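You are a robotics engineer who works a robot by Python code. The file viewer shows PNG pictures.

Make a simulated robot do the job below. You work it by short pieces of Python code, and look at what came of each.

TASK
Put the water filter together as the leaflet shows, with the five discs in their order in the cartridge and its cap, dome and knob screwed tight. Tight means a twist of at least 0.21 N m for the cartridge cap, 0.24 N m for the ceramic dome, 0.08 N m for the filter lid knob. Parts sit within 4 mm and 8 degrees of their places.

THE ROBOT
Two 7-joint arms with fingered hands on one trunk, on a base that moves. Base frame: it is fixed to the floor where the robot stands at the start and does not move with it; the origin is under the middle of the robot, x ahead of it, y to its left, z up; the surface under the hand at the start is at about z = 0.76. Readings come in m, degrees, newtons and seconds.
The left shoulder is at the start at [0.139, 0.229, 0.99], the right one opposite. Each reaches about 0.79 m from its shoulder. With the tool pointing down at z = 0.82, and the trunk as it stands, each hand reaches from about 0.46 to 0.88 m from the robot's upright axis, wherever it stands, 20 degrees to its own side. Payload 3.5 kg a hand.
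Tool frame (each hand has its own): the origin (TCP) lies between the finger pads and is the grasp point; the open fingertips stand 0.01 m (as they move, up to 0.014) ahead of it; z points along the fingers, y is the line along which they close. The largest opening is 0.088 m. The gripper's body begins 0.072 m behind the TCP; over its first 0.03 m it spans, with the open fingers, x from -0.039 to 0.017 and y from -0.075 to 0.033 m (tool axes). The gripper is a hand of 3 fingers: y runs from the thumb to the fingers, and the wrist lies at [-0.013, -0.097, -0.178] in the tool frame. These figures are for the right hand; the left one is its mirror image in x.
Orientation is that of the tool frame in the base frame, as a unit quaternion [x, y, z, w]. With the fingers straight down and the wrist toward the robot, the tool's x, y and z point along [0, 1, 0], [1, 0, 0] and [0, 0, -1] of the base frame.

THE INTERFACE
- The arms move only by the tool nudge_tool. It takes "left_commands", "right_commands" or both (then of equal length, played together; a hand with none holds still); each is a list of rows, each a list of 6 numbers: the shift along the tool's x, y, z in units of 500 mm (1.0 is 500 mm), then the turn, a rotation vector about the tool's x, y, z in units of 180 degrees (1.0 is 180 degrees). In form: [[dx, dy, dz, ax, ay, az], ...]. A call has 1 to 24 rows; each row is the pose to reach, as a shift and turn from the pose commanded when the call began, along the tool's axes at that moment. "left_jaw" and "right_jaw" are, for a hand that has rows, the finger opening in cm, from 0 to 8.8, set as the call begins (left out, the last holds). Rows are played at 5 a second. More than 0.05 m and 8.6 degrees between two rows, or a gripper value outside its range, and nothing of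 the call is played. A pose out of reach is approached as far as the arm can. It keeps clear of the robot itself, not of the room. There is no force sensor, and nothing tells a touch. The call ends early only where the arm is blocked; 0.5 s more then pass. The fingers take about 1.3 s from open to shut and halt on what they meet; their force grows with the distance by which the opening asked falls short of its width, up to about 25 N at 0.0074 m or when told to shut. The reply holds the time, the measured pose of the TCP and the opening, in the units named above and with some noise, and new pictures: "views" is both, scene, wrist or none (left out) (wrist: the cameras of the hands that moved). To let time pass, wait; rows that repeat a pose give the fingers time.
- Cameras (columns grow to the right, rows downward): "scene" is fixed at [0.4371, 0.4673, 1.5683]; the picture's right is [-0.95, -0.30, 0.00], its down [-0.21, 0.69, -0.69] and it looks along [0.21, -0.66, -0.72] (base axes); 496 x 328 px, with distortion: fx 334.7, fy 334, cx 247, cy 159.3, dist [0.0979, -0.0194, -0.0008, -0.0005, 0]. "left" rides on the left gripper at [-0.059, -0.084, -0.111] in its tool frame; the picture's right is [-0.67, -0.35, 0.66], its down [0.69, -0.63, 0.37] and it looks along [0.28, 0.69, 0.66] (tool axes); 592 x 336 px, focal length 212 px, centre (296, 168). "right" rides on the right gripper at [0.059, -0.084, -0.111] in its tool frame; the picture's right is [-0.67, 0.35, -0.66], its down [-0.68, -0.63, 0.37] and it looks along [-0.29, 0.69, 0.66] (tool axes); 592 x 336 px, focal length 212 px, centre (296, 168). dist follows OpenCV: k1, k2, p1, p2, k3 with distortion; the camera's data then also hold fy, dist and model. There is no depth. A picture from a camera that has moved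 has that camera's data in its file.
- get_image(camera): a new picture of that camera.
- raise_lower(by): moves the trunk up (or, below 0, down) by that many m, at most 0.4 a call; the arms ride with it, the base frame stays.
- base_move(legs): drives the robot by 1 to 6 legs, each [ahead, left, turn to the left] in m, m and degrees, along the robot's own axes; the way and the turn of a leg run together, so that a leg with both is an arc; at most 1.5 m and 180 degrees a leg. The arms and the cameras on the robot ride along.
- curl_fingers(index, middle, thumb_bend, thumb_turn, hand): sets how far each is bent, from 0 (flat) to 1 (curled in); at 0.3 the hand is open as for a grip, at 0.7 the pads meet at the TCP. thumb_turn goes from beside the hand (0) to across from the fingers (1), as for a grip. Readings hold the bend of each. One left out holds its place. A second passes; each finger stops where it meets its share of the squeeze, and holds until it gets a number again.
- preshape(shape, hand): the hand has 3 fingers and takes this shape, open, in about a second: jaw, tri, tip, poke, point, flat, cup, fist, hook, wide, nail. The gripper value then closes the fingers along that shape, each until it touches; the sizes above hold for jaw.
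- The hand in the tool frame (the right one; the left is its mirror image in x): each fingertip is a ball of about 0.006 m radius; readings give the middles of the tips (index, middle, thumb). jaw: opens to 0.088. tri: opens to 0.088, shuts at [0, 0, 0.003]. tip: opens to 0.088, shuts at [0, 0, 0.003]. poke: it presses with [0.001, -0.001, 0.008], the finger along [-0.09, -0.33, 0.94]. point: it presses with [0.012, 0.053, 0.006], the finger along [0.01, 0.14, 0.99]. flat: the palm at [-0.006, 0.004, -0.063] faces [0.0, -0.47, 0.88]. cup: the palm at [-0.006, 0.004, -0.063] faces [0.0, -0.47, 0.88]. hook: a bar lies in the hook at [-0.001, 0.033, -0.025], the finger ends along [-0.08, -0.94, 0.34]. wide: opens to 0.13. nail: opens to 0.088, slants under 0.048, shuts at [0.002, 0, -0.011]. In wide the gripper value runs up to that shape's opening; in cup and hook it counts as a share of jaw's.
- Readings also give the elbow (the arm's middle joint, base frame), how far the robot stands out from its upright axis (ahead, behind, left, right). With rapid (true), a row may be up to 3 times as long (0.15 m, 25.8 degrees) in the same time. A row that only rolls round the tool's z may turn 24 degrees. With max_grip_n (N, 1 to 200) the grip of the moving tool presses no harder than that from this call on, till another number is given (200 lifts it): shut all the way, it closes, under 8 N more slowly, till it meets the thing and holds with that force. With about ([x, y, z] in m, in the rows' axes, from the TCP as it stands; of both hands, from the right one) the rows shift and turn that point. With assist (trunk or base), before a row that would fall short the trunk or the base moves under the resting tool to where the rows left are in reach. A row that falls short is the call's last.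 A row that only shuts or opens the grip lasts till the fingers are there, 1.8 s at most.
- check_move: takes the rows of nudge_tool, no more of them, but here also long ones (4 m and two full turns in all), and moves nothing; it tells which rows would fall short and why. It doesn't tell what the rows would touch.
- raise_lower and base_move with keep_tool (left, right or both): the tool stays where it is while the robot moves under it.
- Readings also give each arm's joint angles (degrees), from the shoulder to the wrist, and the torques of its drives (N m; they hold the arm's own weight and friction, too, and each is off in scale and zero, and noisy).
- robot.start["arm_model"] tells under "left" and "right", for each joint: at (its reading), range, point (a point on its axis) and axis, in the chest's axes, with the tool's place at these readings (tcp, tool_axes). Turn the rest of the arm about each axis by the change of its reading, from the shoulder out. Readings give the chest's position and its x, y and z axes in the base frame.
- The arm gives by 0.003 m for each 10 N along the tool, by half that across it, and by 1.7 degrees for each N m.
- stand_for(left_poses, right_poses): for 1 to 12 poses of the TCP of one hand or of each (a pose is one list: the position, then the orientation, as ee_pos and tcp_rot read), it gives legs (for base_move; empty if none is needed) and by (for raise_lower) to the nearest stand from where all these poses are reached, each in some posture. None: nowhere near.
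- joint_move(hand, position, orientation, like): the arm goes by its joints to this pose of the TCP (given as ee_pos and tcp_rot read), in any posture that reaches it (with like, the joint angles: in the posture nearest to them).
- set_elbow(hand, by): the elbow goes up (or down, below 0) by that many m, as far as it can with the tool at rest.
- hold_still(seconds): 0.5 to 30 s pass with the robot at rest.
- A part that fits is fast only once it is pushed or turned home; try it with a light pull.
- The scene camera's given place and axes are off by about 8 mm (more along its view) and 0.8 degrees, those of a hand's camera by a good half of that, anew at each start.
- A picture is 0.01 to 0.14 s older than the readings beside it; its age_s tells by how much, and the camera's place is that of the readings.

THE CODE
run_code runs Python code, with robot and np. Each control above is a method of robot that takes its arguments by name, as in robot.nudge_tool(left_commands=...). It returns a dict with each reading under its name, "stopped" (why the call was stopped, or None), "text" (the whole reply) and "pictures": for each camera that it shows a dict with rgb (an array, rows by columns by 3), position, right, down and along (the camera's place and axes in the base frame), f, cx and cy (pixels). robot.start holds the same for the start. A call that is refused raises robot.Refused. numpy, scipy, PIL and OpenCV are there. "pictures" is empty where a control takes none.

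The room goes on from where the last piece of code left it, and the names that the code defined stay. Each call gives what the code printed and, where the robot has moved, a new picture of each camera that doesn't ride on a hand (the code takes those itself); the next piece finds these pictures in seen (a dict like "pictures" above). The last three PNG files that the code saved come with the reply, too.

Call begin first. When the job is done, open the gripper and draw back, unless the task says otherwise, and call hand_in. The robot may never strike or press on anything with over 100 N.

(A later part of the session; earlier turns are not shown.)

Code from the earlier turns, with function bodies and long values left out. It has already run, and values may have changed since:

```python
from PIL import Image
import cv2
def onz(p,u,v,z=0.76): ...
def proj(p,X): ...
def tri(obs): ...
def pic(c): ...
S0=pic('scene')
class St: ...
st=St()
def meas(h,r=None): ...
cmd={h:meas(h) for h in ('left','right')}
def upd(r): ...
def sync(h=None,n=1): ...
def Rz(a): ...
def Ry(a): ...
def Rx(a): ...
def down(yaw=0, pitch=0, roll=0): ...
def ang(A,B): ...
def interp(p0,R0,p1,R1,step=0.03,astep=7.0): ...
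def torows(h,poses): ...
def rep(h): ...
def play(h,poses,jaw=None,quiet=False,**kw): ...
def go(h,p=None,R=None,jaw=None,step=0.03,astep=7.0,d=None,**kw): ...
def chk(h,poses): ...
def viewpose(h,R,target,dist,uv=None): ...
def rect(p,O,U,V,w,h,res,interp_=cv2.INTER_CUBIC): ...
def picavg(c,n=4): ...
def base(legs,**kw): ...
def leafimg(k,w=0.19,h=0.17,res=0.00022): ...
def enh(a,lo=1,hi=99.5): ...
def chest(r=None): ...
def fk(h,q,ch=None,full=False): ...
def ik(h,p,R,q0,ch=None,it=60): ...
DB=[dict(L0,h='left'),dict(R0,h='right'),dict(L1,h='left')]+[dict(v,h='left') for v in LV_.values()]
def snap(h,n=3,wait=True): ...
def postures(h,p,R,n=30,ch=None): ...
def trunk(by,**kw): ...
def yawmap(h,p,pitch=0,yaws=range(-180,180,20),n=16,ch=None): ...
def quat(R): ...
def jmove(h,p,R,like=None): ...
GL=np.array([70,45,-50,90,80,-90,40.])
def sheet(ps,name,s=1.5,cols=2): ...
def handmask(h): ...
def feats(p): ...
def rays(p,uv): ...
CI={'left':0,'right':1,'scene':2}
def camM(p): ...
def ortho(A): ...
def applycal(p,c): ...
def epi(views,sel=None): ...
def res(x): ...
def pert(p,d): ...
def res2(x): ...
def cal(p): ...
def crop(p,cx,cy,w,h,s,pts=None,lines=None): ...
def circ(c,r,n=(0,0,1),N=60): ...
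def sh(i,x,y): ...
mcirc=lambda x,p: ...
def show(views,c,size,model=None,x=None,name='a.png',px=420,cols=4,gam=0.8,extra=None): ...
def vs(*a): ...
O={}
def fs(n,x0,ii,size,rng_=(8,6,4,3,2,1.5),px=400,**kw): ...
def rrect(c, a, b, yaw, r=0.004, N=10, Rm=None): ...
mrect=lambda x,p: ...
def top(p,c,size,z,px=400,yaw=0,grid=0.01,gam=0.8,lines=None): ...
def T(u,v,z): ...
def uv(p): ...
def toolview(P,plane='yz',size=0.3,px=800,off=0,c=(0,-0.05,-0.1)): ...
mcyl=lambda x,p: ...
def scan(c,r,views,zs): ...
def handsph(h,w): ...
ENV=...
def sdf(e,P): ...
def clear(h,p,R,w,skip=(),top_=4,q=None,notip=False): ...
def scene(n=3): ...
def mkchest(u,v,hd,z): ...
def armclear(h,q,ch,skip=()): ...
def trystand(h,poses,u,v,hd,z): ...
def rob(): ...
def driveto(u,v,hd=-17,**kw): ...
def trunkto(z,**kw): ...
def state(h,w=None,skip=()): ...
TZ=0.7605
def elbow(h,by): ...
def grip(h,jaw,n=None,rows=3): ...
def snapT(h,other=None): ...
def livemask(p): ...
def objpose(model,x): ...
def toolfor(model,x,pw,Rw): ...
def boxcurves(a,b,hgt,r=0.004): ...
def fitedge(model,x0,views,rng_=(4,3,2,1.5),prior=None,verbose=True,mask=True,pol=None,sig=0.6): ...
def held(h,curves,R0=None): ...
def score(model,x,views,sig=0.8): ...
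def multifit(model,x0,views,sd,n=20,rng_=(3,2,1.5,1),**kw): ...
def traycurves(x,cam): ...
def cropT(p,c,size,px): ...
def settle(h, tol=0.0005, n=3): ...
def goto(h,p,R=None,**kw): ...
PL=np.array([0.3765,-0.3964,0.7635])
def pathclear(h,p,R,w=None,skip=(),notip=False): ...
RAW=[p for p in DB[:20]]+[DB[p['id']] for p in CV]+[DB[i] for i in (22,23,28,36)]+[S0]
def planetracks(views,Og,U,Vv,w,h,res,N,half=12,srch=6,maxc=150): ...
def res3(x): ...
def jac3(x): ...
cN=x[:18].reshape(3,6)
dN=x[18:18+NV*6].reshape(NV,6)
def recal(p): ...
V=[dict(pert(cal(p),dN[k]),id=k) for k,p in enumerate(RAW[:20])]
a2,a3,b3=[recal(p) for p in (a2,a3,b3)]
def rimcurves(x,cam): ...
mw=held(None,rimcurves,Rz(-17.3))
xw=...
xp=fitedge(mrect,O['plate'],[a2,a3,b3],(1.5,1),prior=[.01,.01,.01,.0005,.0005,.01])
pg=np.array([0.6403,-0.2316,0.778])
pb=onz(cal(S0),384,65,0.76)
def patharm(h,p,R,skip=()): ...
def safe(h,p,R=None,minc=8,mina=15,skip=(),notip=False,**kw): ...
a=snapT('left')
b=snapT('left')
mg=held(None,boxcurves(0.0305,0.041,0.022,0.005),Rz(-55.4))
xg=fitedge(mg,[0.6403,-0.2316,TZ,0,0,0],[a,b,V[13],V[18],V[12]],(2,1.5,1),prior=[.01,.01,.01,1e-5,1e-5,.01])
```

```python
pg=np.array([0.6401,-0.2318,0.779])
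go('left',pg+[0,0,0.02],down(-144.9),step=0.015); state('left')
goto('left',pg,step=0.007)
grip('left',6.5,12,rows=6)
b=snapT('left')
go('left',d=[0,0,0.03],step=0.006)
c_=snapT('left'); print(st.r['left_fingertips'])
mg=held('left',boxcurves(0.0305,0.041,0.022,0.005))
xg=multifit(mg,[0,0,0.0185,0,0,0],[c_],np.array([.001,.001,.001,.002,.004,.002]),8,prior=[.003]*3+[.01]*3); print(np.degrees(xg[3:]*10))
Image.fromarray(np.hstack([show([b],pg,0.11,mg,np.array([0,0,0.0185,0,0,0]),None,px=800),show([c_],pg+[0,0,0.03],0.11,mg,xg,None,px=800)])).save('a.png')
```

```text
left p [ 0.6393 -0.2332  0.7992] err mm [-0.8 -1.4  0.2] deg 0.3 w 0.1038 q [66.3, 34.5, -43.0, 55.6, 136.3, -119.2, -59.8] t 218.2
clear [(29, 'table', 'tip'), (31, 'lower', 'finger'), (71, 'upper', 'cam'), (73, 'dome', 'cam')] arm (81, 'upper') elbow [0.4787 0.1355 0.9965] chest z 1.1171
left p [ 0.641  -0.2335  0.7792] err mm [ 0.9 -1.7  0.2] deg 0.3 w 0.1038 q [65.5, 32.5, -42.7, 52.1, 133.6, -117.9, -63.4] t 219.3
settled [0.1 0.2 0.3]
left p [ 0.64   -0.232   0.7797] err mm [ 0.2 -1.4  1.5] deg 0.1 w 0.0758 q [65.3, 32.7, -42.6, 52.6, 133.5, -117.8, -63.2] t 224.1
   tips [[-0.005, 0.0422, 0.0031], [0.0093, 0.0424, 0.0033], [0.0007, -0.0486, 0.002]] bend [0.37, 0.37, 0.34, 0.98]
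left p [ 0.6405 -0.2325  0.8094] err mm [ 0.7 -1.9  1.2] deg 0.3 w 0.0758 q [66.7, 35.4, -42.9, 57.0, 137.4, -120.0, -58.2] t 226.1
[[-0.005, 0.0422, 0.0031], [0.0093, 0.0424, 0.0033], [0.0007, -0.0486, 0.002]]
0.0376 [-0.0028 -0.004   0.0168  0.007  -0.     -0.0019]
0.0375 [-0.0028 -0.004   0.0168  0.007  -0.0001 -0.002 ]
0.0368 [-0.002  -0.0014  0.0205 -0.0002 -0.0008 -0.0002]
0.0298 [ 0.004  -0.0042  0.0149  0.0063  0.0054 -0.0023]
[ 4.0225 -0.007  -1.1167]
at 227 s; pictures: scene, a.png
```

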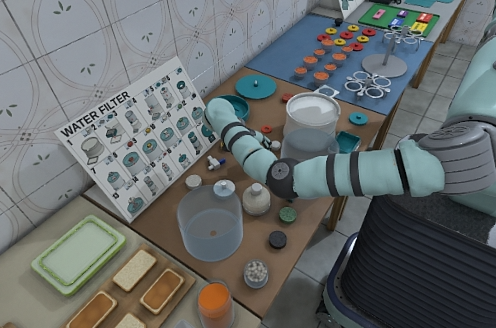

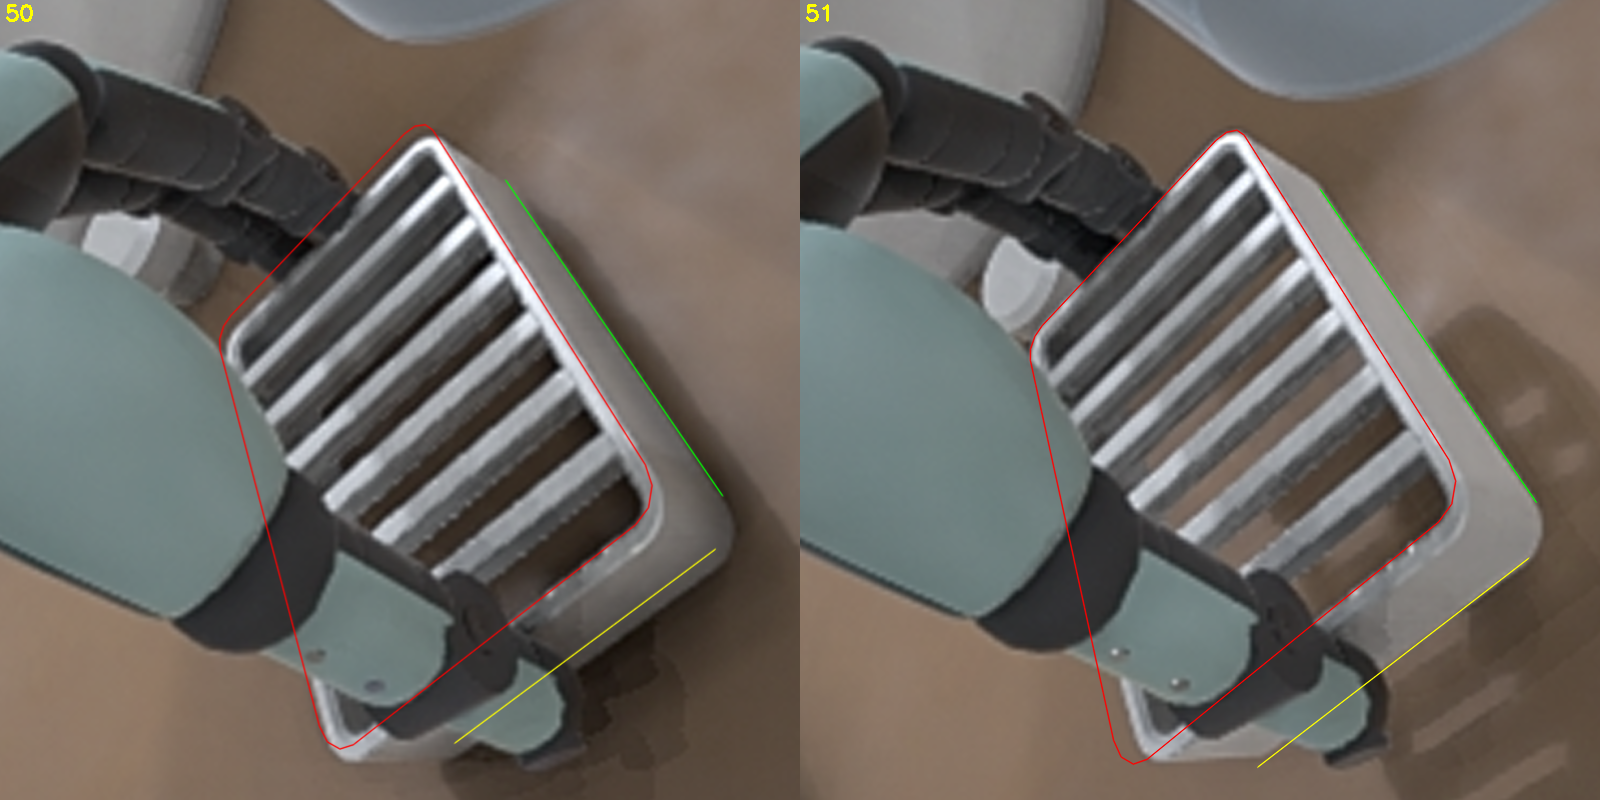

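```python
safe('left',d=None,p=pg+[0,0,0.2],step=0.025) and safe('left',T(0.6,-0.1,1.0),down(-107.4),step=0.025)
trunkto(1.19)
driveto(0.09,-0.25)
elbow('right',0.15)
TR_=np.array([0.3737,-0.3965,0.789])
safe('left',TR_+T(-0.005,0,0.2),down(-107.4),step=0.025); state('left')
print(patharm('left',TR_+[0,0,0.005],down(-107.4)))
R=down(45,5); p=viewpose('right',R,TR_,0.30,(150,168)); print(uv(p),clear('right',p,R,0))
```

```text
left p [ 0.6397 -0.2324  0.9777] err mm [-0.4 -0.6 -1.3] deg 0.3 w 0.0754 q [82.9, 45.9, -47.8, 65.2, 161.7, -130.9, -38.0] t 228.4
left p [ 0.5439 -0.2725  1.    ] err mm [-0.6 -1.4  0. ] deg 0.5 w 0.0753 q [74.1, 57.4, -42.2, 106.8, 131.1, -90.2, -1.1] t 230.1
None [0.0707, -0.2285, 1.1934] [[0.9513, -0.2936, -0.094], [0.295, 0.9555, 0.0007], [0.0896, -0.0284, 0.9956]] [-0.269, 0.185]
left p [ 0.546  -0.2707  1.0732] err mm [ 0.2 -0.   0. ] deg 0.0 w 0.0752 q [73.4, 55.3, -48.3, 99.9, 131.9, -87.5, -7.4] t 232.5
right p [ 0.3272 -0.6193  1.219 ] err mm [0.1 0.  0. ] deg 0.0 w 0.0 q [15.5, 103.7, 25.5, 120.0, 143.8, -88.3, 31.6] t 232.5
None [0.0093, -0.2627, -16.9] [0.531, 0.256, 0.483, 0.602]
robot [  0.086  -0.248 -16.8  ]
elbow None [ 0.1414 -0.7675  1.305 ]
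right p [ 0.2617 -0.6551  1.2187] err mm [-0.3 -0.3 -0.6] deg 0.1 w 0.0 q [-37.6, 108.0, 73.2, 117.9, 142.7, -81.7, 25.9] t 236.8
left p [ 0.3687 -0.3957  0.9889] err mm [-0.2 -0.7 -0.1] deg 0.2 w 0.0752 q [69.7, 40.4, -58.9, 112.2, 104.0, -74.3, 11.0] t 238.7
clear [(109, 'lower', 'tip'), (115, 'stand', 'tip'), (182, 'cart', 'tip'), (219, 'table', 'tip')] arm (191, 'lower') elbow [0.4105 0.1031 1.1238] chest z 1.1962
(35, 'lower')
[ 0.5435 -0.3566  0.9486] [(67, 'stand', 'tip'), (99, 'cart', 'tip'), (179, 'table', 'tip'), (186, 'lower', 'finger')]
at 239 s; pictures: scene
```

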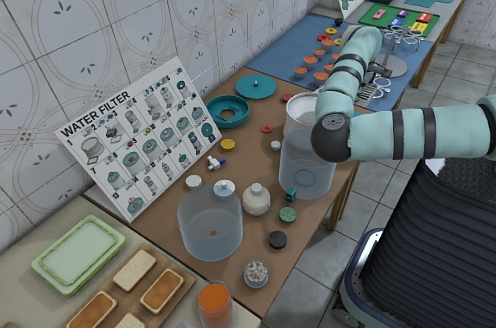

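```python
def reset(h,p,R,q0=None):
    q,e=ik(h,np.array(p,float),R,GL if q0 is None else q0); print(q.round(),e)
    jmove(h,p,R,q)
reset('right',T(0.55,-0.55,1.18),down(30))
safe('left',TR_+T(-0.002,0,0.10),step=0.025); state('left')
safe('left',TR_+T(-0.002,0,0.03),step=0.02); state('left')
R=down(45,5); p=viewpose('right',R,TR_+[0,0,0.01],0.32,(150,168))
safe('right',p+[0,0,0.1],R) and safe('right',p,R); state('right')
a=snapT('left');b=snapT('right')
xg=multifit(mg,[-0.001,-0.0025,0.0195,0,0,0],[a,b],np.array([.001,.001,.001,.001,.001,.001]),8,prior=[.003]*3+[.001]*3); print(np.degrees(xg[3:]*10))
show([a,b],TR_+[0,0,0.01],0.13,mg,xg,px=850,extra=mw(xw,a))
```

```text
[ 62.  84. -26. 102. 135. -94.  18.] 3.7753961956717064e-05
right p [ 0.3642 -0.6874  1.179 ] err mm [-1.  -0.6 -1. ] deg 0.3 w 0.0 q [60.9, 84.4, -25.8, 103.1, 134.7, -93.3, 18.1] t 241.4
left p [ 0.3726 -0.3956  0.8875] err mm [ 0.8  0.3 -1.5] deg 0.2 w 0.0758 q [58.1, 35.7, -62.7, 105.3, 92.2, -67.7, 0.5] t 242.8
clear [(36, 'stand', 'tip'), (67, 'lower', 'thumb'), (118, 'table', 'tip'), (126, 'cart', 'tip')] arm (116, 'lower') elbow [0.3831 0.0978 1.0635] chest z 1.1972
left p [ 0.3723 -0.3943  0.8175] err mm [ 0.5  1.6 -1.5] deg 0.2 w 0.0758 q [51.5, 31.9, -65.0, 97.3, 86.5, -61.9, -8.8] t 244.1
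clear [(18, 'stand', 'palm'), (37, 'lower', 'flange'), (48, 'table', 'tip'), (115, 'cart', 'finger')] arm (57, 'lower') elbow [0.3609 0.089  1.0286] chest z 1.1972
right p [ 0.4123 -0.5083  1.0758] err mm [ 1.2  0.1 -0.4] deg 0.2 w 0.0 q [60.9, 59.6, -36.9, 115.4, 108.5, -80.1, 23.5] t 246.3
right p [ 0.4124 -0.5092  0.9779] err mm [ 1.3 -0.8  1.7] deg 0.2 w 0.0 q [48.4, 54.9, -38.8, 114.5, 95.1, -72.8, 15.8] t 248.2
clear [(97, 'stand', 'tip'), (125, 'cart', 'tip'), (208, 'lower', 'finger'), (208, 'table', 'tip')] arm (114, 'pole') elbow [ 0.3251 -0.6949  1.0889] chest z 1.1958
0.0395 [-0.0014 -0.0003  0.0197 -0.001  -0.0042 -0.0001]
0.0394 [-0.0014 -0.0004  0.0195 -0.0007 -0.0039 -0.0004]
0.0394 [-0.0014 -0.0002  0.0197 -0.0011 -0.0042 -0.0001]
0.0363 [-0.0008 -0.0013  0.0212 -0.0006 -0.003   0.0007]
[-0.5488 -2.408  -0.0757]
at 249 s; pictures: scene, a.png
```

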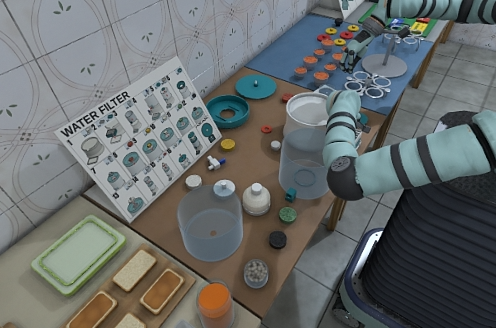

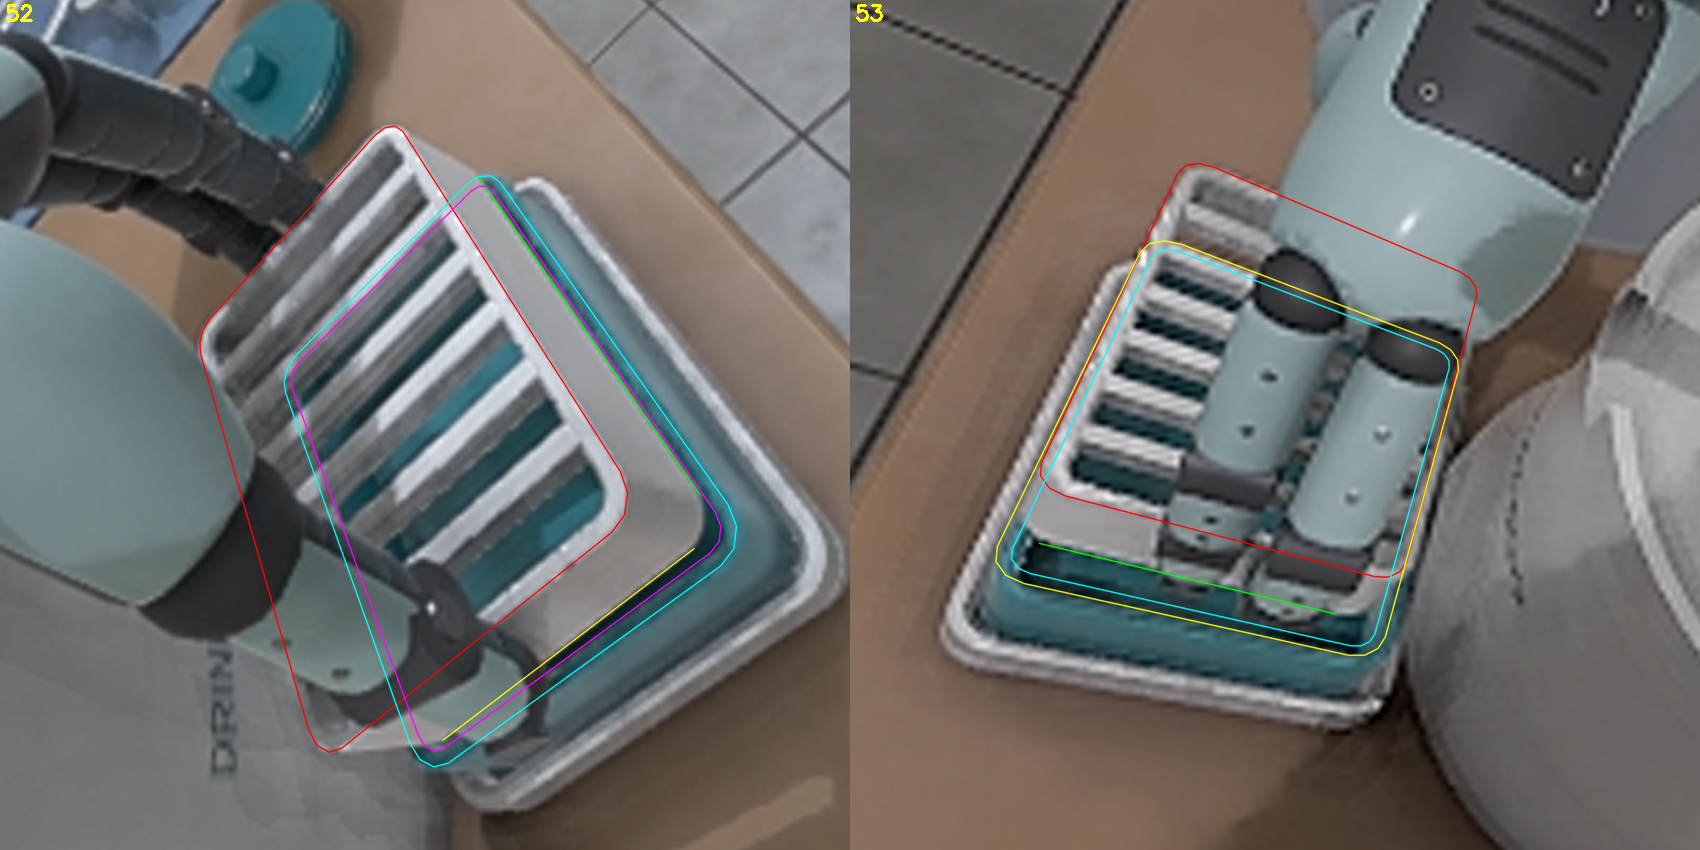

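```python
t,R=meas('left'); o,A=objpose(mg,xg); print('grid bottom now',uv(t+R@o),'tray',uv(TR_))
p,Rt=toolfor(mg,xg,TR_+[0,0.0003,0.003],Rz(-107.5)); print(p,clear('left',p+[0,0,-0.012],Rt,0.08))
goto('left',p,Rt,step=0.004)
a=snapT('left');b=snapT('right')
go('left',d=[0,0,-0.005],step=0.002)
a2=snapT('left');b2=snapT('right')
show([a,b,a2,b2],TR_,0.12,px=700,cols=2)
```

```text
grid bottom now [ 0.4697 -0.2678  0.7982] tray [ 0.4733 -0.2699  0.789 ]
[ 0.3744 -0.3958  0.8118] [(-18, 'stand', 'finger'), (30, 'table', 'tip'), (90, 'lower', 'palm'), (117, 'cart', 'finger')]
left p [ 0.3739 -0.3947  0.8106] err mm [-0.5  1.1 -1.2] deg 0.2 w 0.0747 q [26.5, 6.0, -52.0, 104.4, 26.1, -115.3, 94.9] t 252.1
settled [0.2 0.1 0.3]
left p [ 0.3748 -0.3971  0.8071] err mm [ 0.3 -0.4 -0.1] deg 0.3 w 0.0747 q [26.6, 6.1, -52.5, 103.6, 25.5, -114.2, 94.9] t 257.0
at 258 s; pictures: scene, a.png
```

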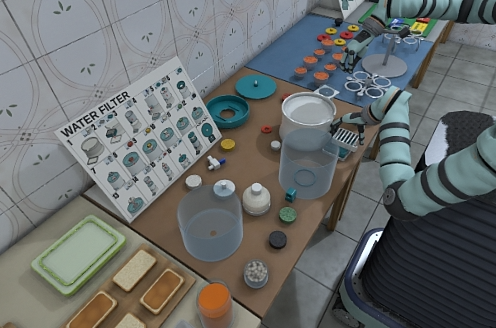

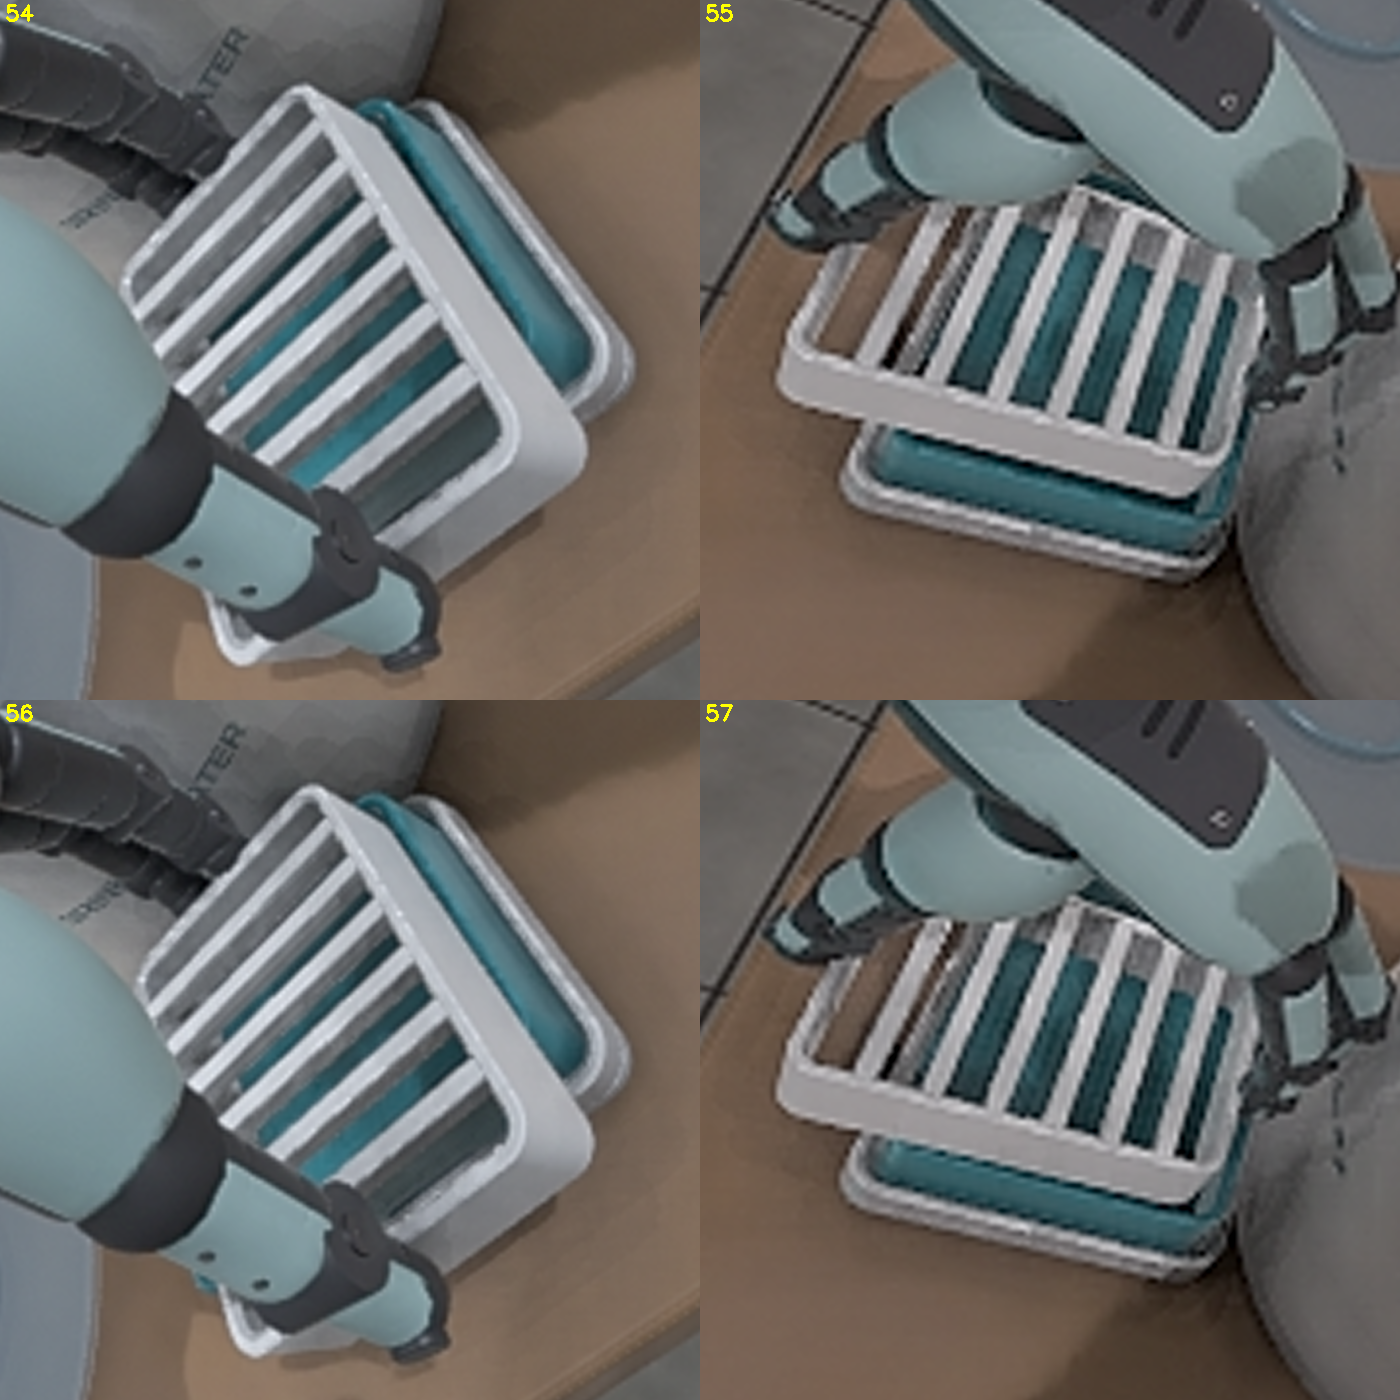

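```python
go('left',d=[0,0,0.008],step=0.004)
go('left',d=T(-0.025,0,0.012),step=0.005)
print(pathclear('left',cmd['left'][0],down(-107.4)))
safe('left',cmd['left'][0],down(-107.4),minc=3,astep=6)
safe('left',TR_+T(-0.004,0,0.03),step=0.01); state('left')
a=snapT('left');b=snapT('right')
xg=multifit(mg,xg,[a,b],np.array([.001,.001,.001,.003,.005,.002]),10,prior=[.003]*3+[.01]*3); print(np.degrees(xg[3:]*10))
show([a,b],TR_+[0,0,0.01],0.13,mg,xg,px=850,extra=mw(xw,a))
xs=fitedge(mcirc,[0.497,-0.436,0.8725,0.0873],[b],(3,2,1.5,1),prior=[.01,.01,1e-5,1e-5])
sheet([a,b],'b.png')
```

```text
left p [ 0.3737 -0.3958  0.8139] err mm [-0.8  0.9 -1.3] deg 0.3 w 0.0746 q [26.4, 5.5, -51.7, 104.6, 26.2, -115.8, 94.5] t 258.6
left p [ 0.3502 -0.3884  0.8273] err mm [-0.4  1.   0.1] deg 0.2 w 0.0747 q [23.1, 4.3, -52.6, 109.9, 26.0, -121.7, 96.1] t 260.3
(7, 'stand', 'finger')
left p [ 0.3514 -0.3889  0.8265] err mm [ 0.8  0.5 -0.7] deg 0.1 w 0.0747 q [50.8, 33.3, -65.4, 103.5, 83.5, -63.6, -2.8] t 263.6
left p [ 0.3701 -0.3937  0.8197] err mm [0.2 1.6 0.7] deg 0.2 w 0.0747 q [51.6, 32.0, -64.9, 98.2, 86.2, -62.7, -7.6] t 264.5
clear [(21, 'stand', 'palm'), (39, 'lower', 'flange'), (50, 'table', 'tip'), (117, 'cart', 'finger')] arm (58, 'lower') elbow [0.3652 0.0898 1.0253] chest z 1.1958
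0.0399 [ 0.0002 -0.0003  0.0205 -0.0021 -0.002   0.    ]
0.0399 [ 0.0002 -0.0003  0.0205 -0.002  -0.0019  0.    ]
0.0399 [ 0.0002 -0.0003  0.0205 -0.002  -0.002   0.    ]
0.0399 [ 0.0002 -0.0003  0.0205 -0.0021 -0.0019  0.    ]
[-1.1945 -1.1391  0.0234]
fit [ 0.5052 -0.4346  0.8725  0.0873] [(31, 0.42)]
at 265 s; pictures: scene, a.png, b.png
```

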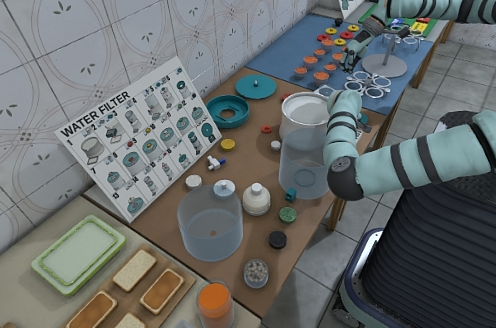

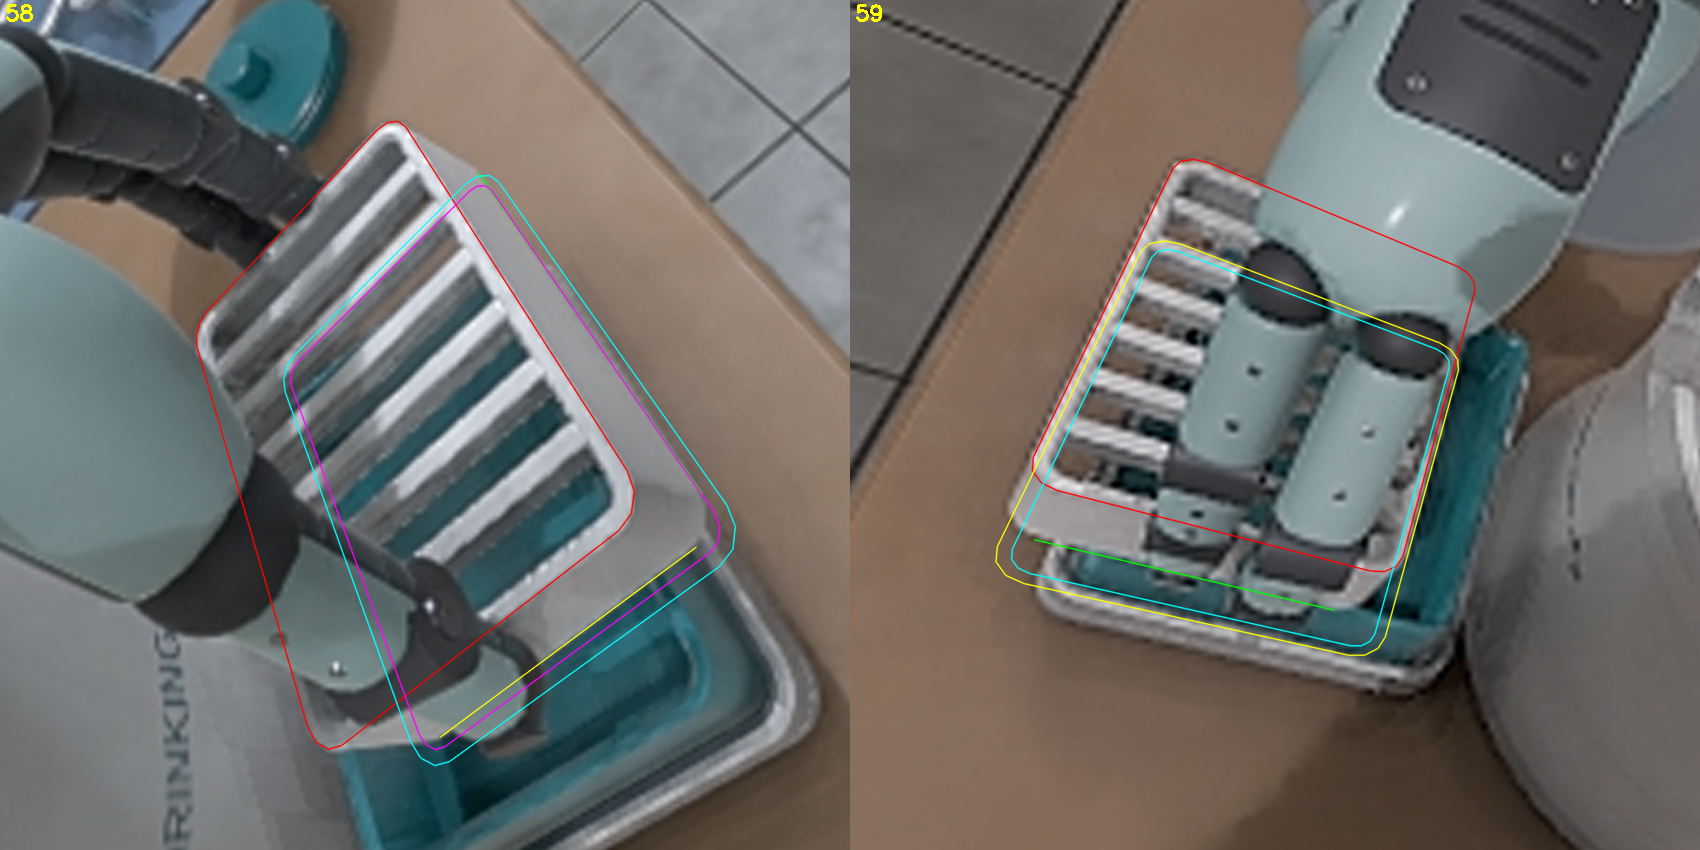

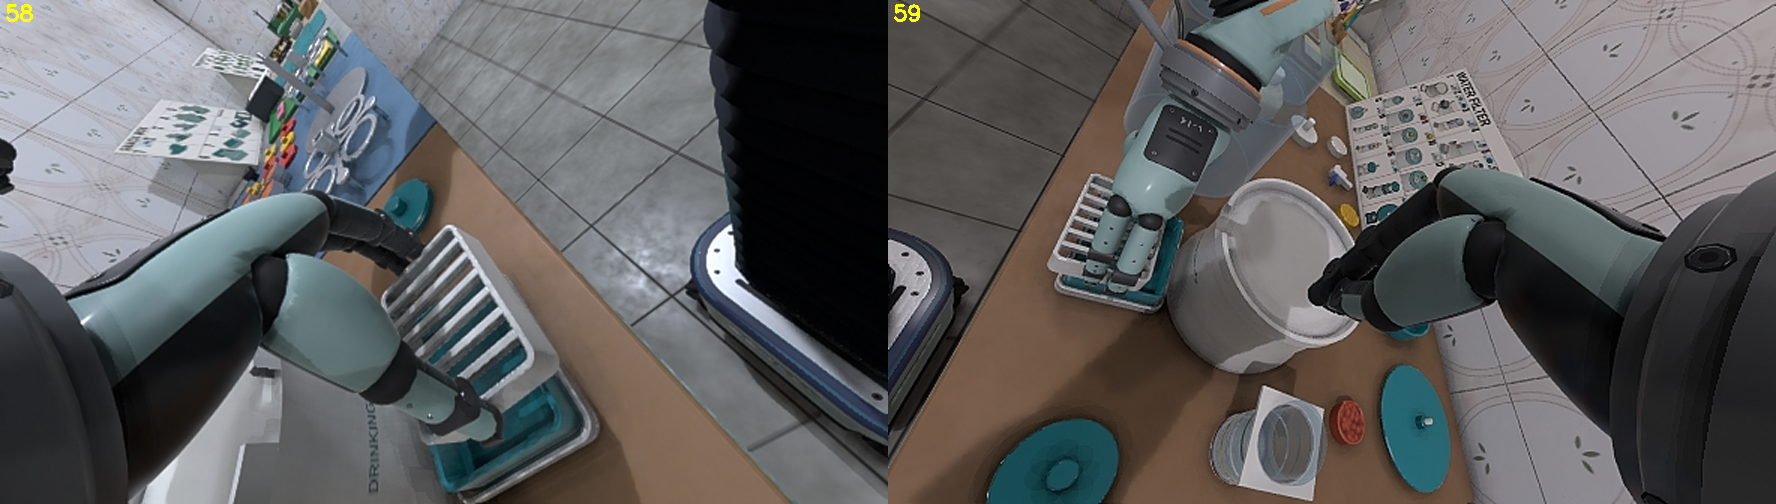

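```python
_go=go
def goto(h,p,R=None,maxang=10,**kw):
    if R is not None and ang(R,cmd[h][1])>maxang: raise Exception('turn of %.0f deg refused'%ang(R,cmd[h][1]))
    ok=go(h,p,R,**kw)
    if ok: settle(h)
    return ok
go('left',d=T(0,0.02,0.10))
a=snapT('left');b=snapT('right')
xs=multifit(mcirc,[0.515,-0.43,0.8725,0.0873],[b],np.array([.005,.005,0,0]),10,(5,3,2,1.5,1),prior=[.02,.02,1e-5,1e-5])
Image.fromarray(np.vstack([np.hstack([top(p,[0.385,-0.39],0.14,0.789,px=560,yaw=-17,grid=0.01) for p in (a,b)]+[show([b],xs[:3],0.22,mcirc,xs,None,px=560)])])).save('a.png')
```

```text
left p [ 0.3768 -0.3749  0.9203] err mm [1.1 1.3 1.3] deg 0.4 w 0.0747 q [60.6, 41.0, -61.3, 110.6, 96.7, -69.5, 2.8] t 266.7
0.0378 [ 0.5126 -0.433   0.8725  0.0873]
0.0378 [ 0.5126 -0.433   0.8725  0.0873]
0.0378 [ 0.5126 -0.433   0.8725  0.0873]
0.0378 [ 0.5126 -0.433   0.8725  0.0873]
at 268 s; pictures: scene, a.png
```

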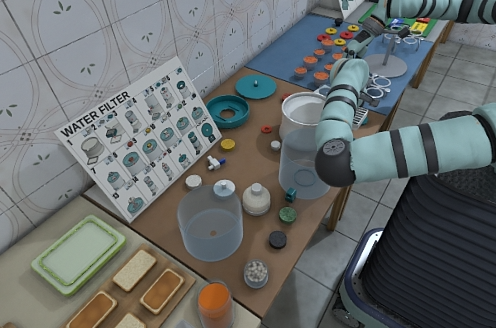

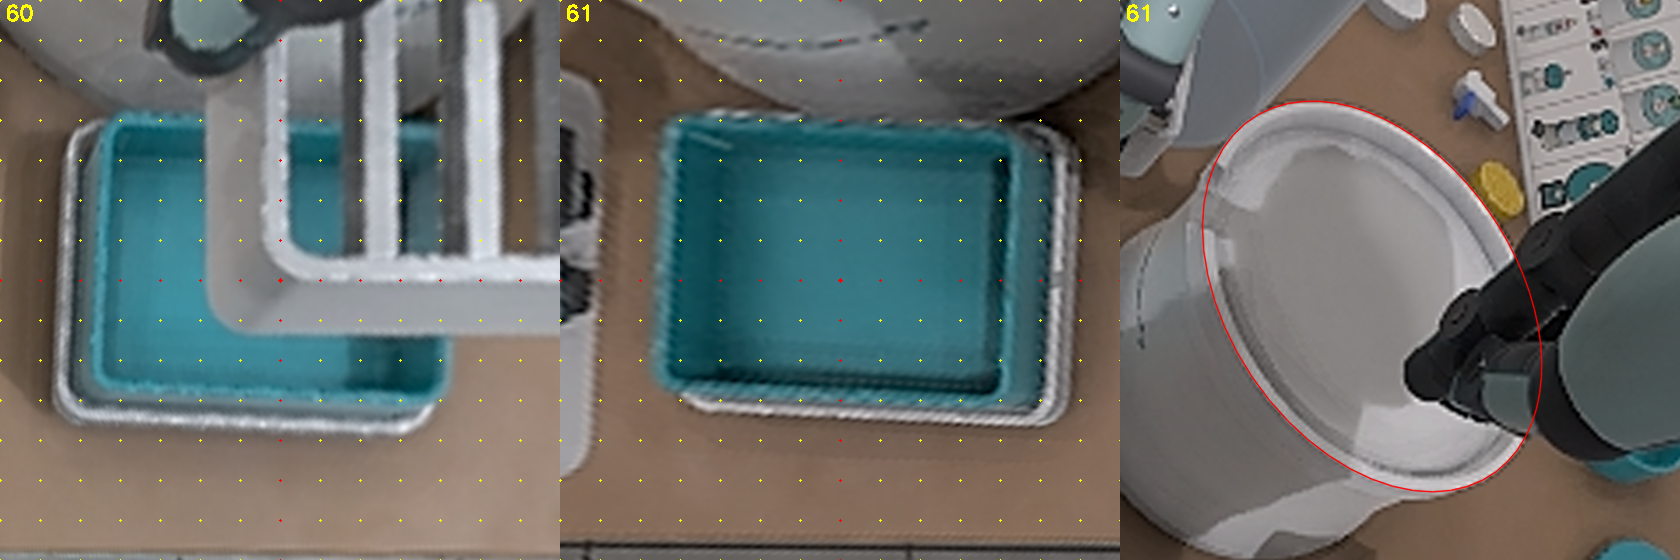

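```python
ENV['stand']=('cyl',[0.5126,-0.433],0.089,TZ,0.873)
mw=held(None,rimcurves,Rz(-19.5))
xw=multifit(mw,[0.3905,-0.3905,0.789,0,0,0,0.0344,0.0440],[b],np.array([.001,.001,0,0,0,.001,0,0]),6,prior=[.01,.01,1e-5,1e-5,1e-5,.01,.001,.001])
TR_=xw[:3].copy(); yw=-19.5+np.degrees(xw[5]*10); print(TR_,yw)
p,Rt=toolfor(mg,xg,TR_+[0,0,0.004],Rz(yw-180)); print(ang(Rt,cmd['left'][1]))
assert ang(Rt,cmd['left'][1])<8
safe('left',p+[0,0,0.02],Rt,step=0.02); state('left')
goto('left',p,Rt,step=0.005)
a=snapT('left');b=snapT('right')
show([a,b],TR_,0.12,mg,xg,px=850,extra=mw(xw,a))
```

```text
0.0385 [ 0.3897 -0.3912  0.789  -0.     -0.     -0.0009  0.034   0.0437]
0.0383 [ 0.3901 -0.3904  0.789  -0.      0.     -0.0011  0.0342  0.0427]
0.0383 [ 0.3897 -0.3912  0.789  -0.     -0.     -0.0009  0.0341  0.0437]
0.0383 [ 0.3897 -0.3912  0.789  -0.     -0.     -0.001   0.0341  0.0437]
[ 0.3897 -0.3912  0.789 ] -20.033600968590545
3.08816624310599
left p [ 0.3903 -0.3917  0.8331] err mm [ 1.4 -0.  -0.4] deg 0.2 w 0.0747 q [54.8, 33.0, -64.5, 96.4, 91.5, -64.6, -12.0] t 269.0
clear [(27, 'stand', 'palm'), (39, 'lower', 'flange'), (62, 'table', 'tip'), (109, 'cart', 'finger')] arm (75, 'lower') elbow [0.3754 0.0903 1.0419] chest z 1.1958
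left p [ 0.3891 -0.3918  0.8128] err mm [ 0.2 -0.1 -0.7] deg 0.3 w 0.0747 q [53.0, 31.8, -65.0, 94.1, 90.0, -63.0, -14.6] t 270.2
settled [ 0.4 -1.1  1.2]
at 275 s; pictures: scene, a.png
```

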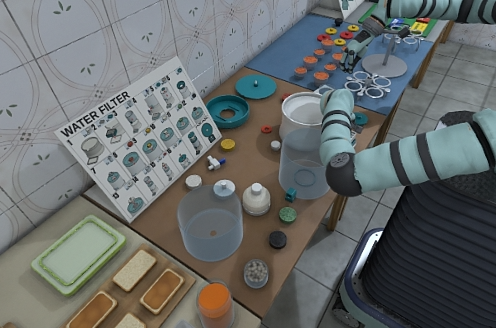

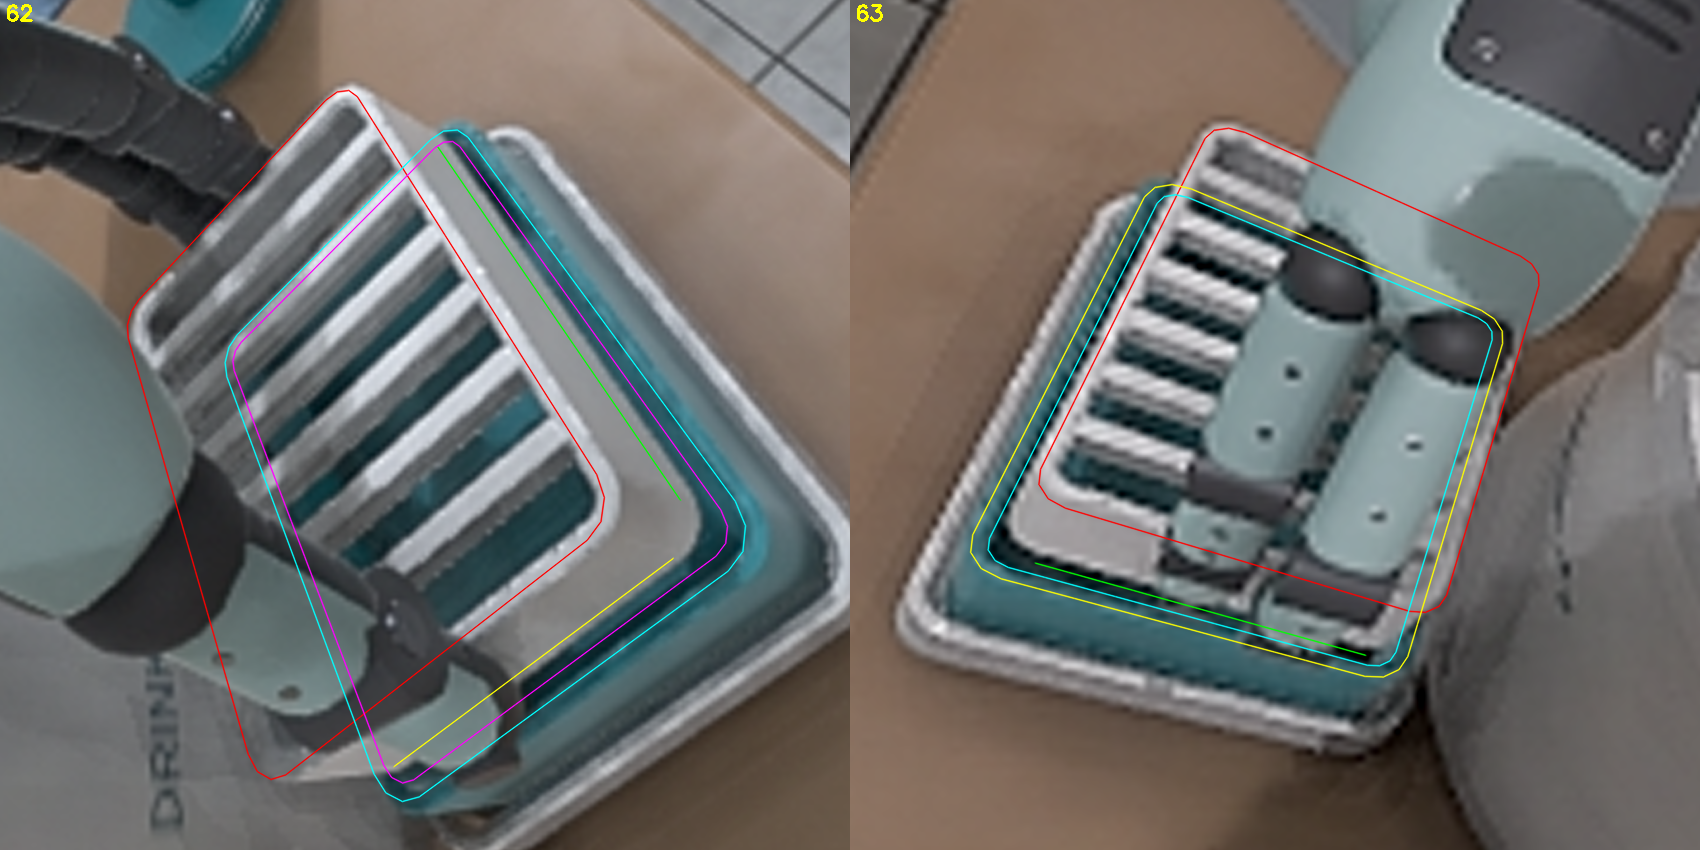

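```python
def occl(p,pts,grow=1):
    q=dict(p); m=p['mask'].copy(); hull=cv2.convexHull(proj(p,np.vstack(pts)).round().astype(np.int32)); cv2.fillPoly(m,[hull],0)
    q['mask']=cv2.erode(m,np.ones((2*grow+1,2*grow+1),np.uint8)) if grow else m; return q
xg=fitedge(mg,xg,[a,b],(2,1.5,1),prior=[.003]*3+[.003]*3)
vv=[occl(p,mg(xg,p),0) for p in (a,b)]
mi=held(None,lambda x,cam:[rrect([0,0,0],0.0322,0.0420,0,0.004)],Rz(yw))
xi=multifit(mi,[*TR_,0,0,0],vv,np.array([.001,.001,.001,0,0,0]),6,(2,1.5,1),prior=[.01,.01,.002,1e-5,1e-5,.001])
t,R=a['T']['left']; o,A=objpose(mg,xg); print('grid',uv(t+R@o),'tray',uv(xi))
show([a,b],TR_,0.12,mg,xg,px=850,extra=mi(xi,a))
```

```text
fit [-0.0016 -0.001   0.0207 -0.0031 -0.0041  0.0008] [(42, 0.27), (36, 0.31)]
0.0397 [ 0.3888 -0.39    0.7882  0.     -0.      0.001 ]
0.0386 [ 0.3915 -0.3911  0.788   0.     -0.     -0.0005]
0.0384 [ 0.3914 -0.3911  0.7882  0.     -0.     -0.0006]
0.0374 [ 0.3913 -0.3904  0.7904 -0.      0.     -0.0004]
grid [ 0.486  -0.2602  0.794 ] tray [ 0.4859 -0.2592  0.7882]
at 275 s; pictures: a.png
```

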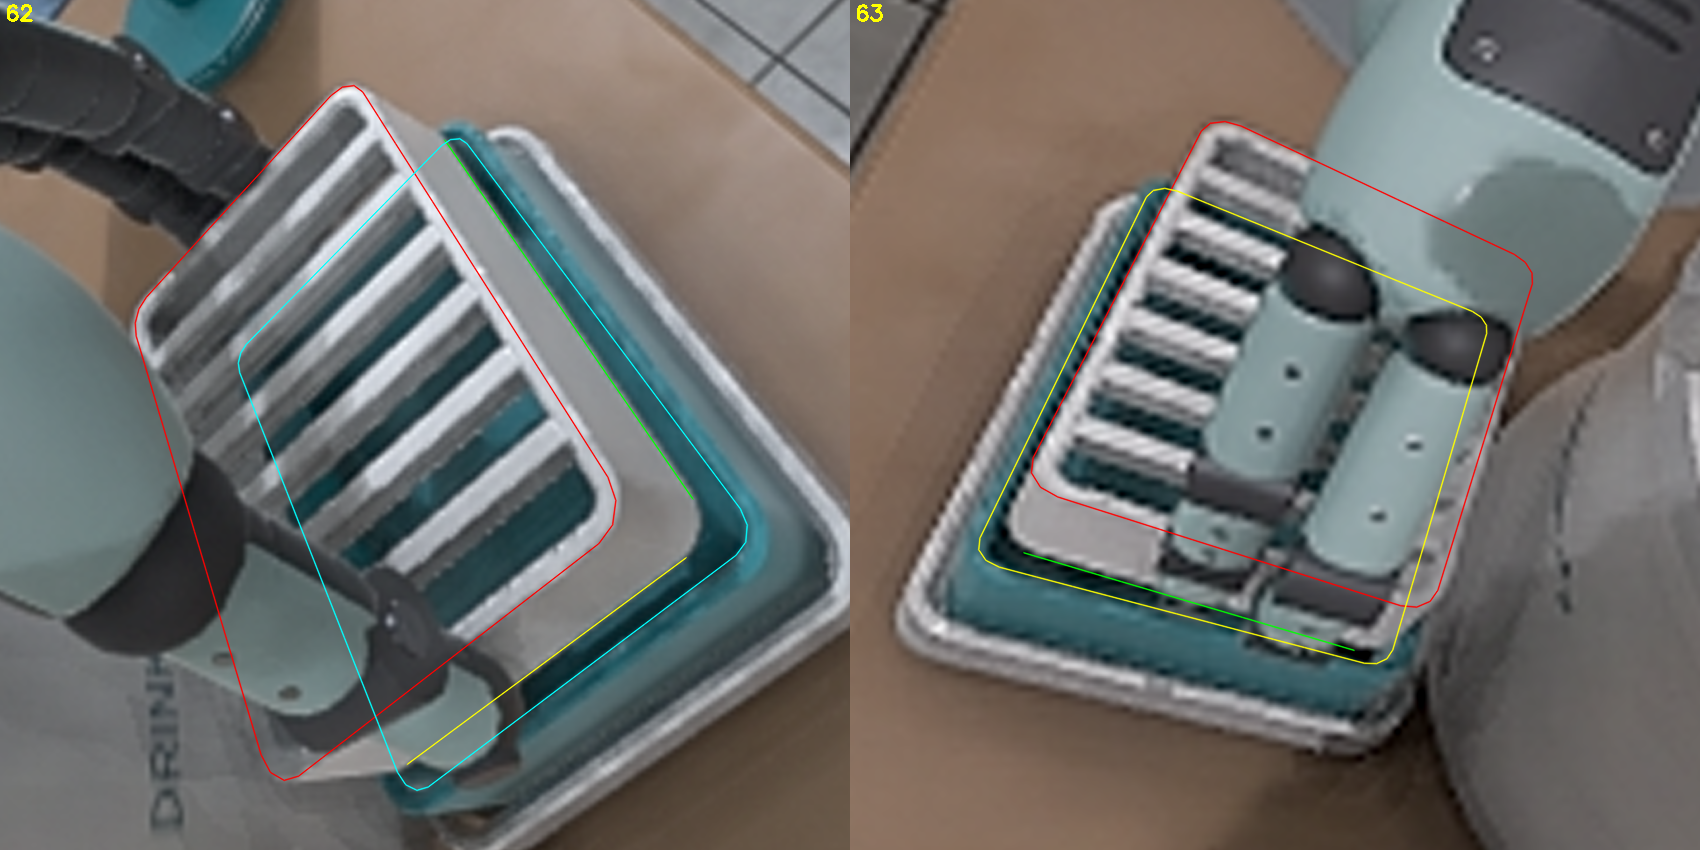

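```python
go('left',d=T(0,0.0007,0),R=Rz(0.8)@cmd['left'][1])
e0=meas('left')[0]-cmd['left'][0]
go('left',d=[0,0,-0.008],step=0.002)
go('left',d=[0,0,-0.007],step=0.002)
a=snapT('left');b=snapT('right')
show([a,b],TR_,0.12,px=850)
```

```text
left p [ 0.3902 -0.391   0.8139] err mm [ 1.   1.3 -0.3] deg 0.1 w 0.0749 q [53.0, 31.9, -65.1, 94.4, 89.2, -62.8, -13.3] t 275.3
left p [ 0.3896 -0.3908  0.8061] err mm [ 0.4  1.5 -0.1] deg 0.1 w 0.0754 q [52.3, 31.4, -65.2, 93.2, 88.9, -62.1, -14.6] t 276.5
left p [ 0.389  -0.3904  0.7984] err mm [-0.2  1.9 -0.8] deg 0.1 w 0.0754 q [51.7, 31.0, -65.4, 92.3, 88.4, -61.6, -15.4] t 277.7
at 279 s; pictures: scene, a.png
```

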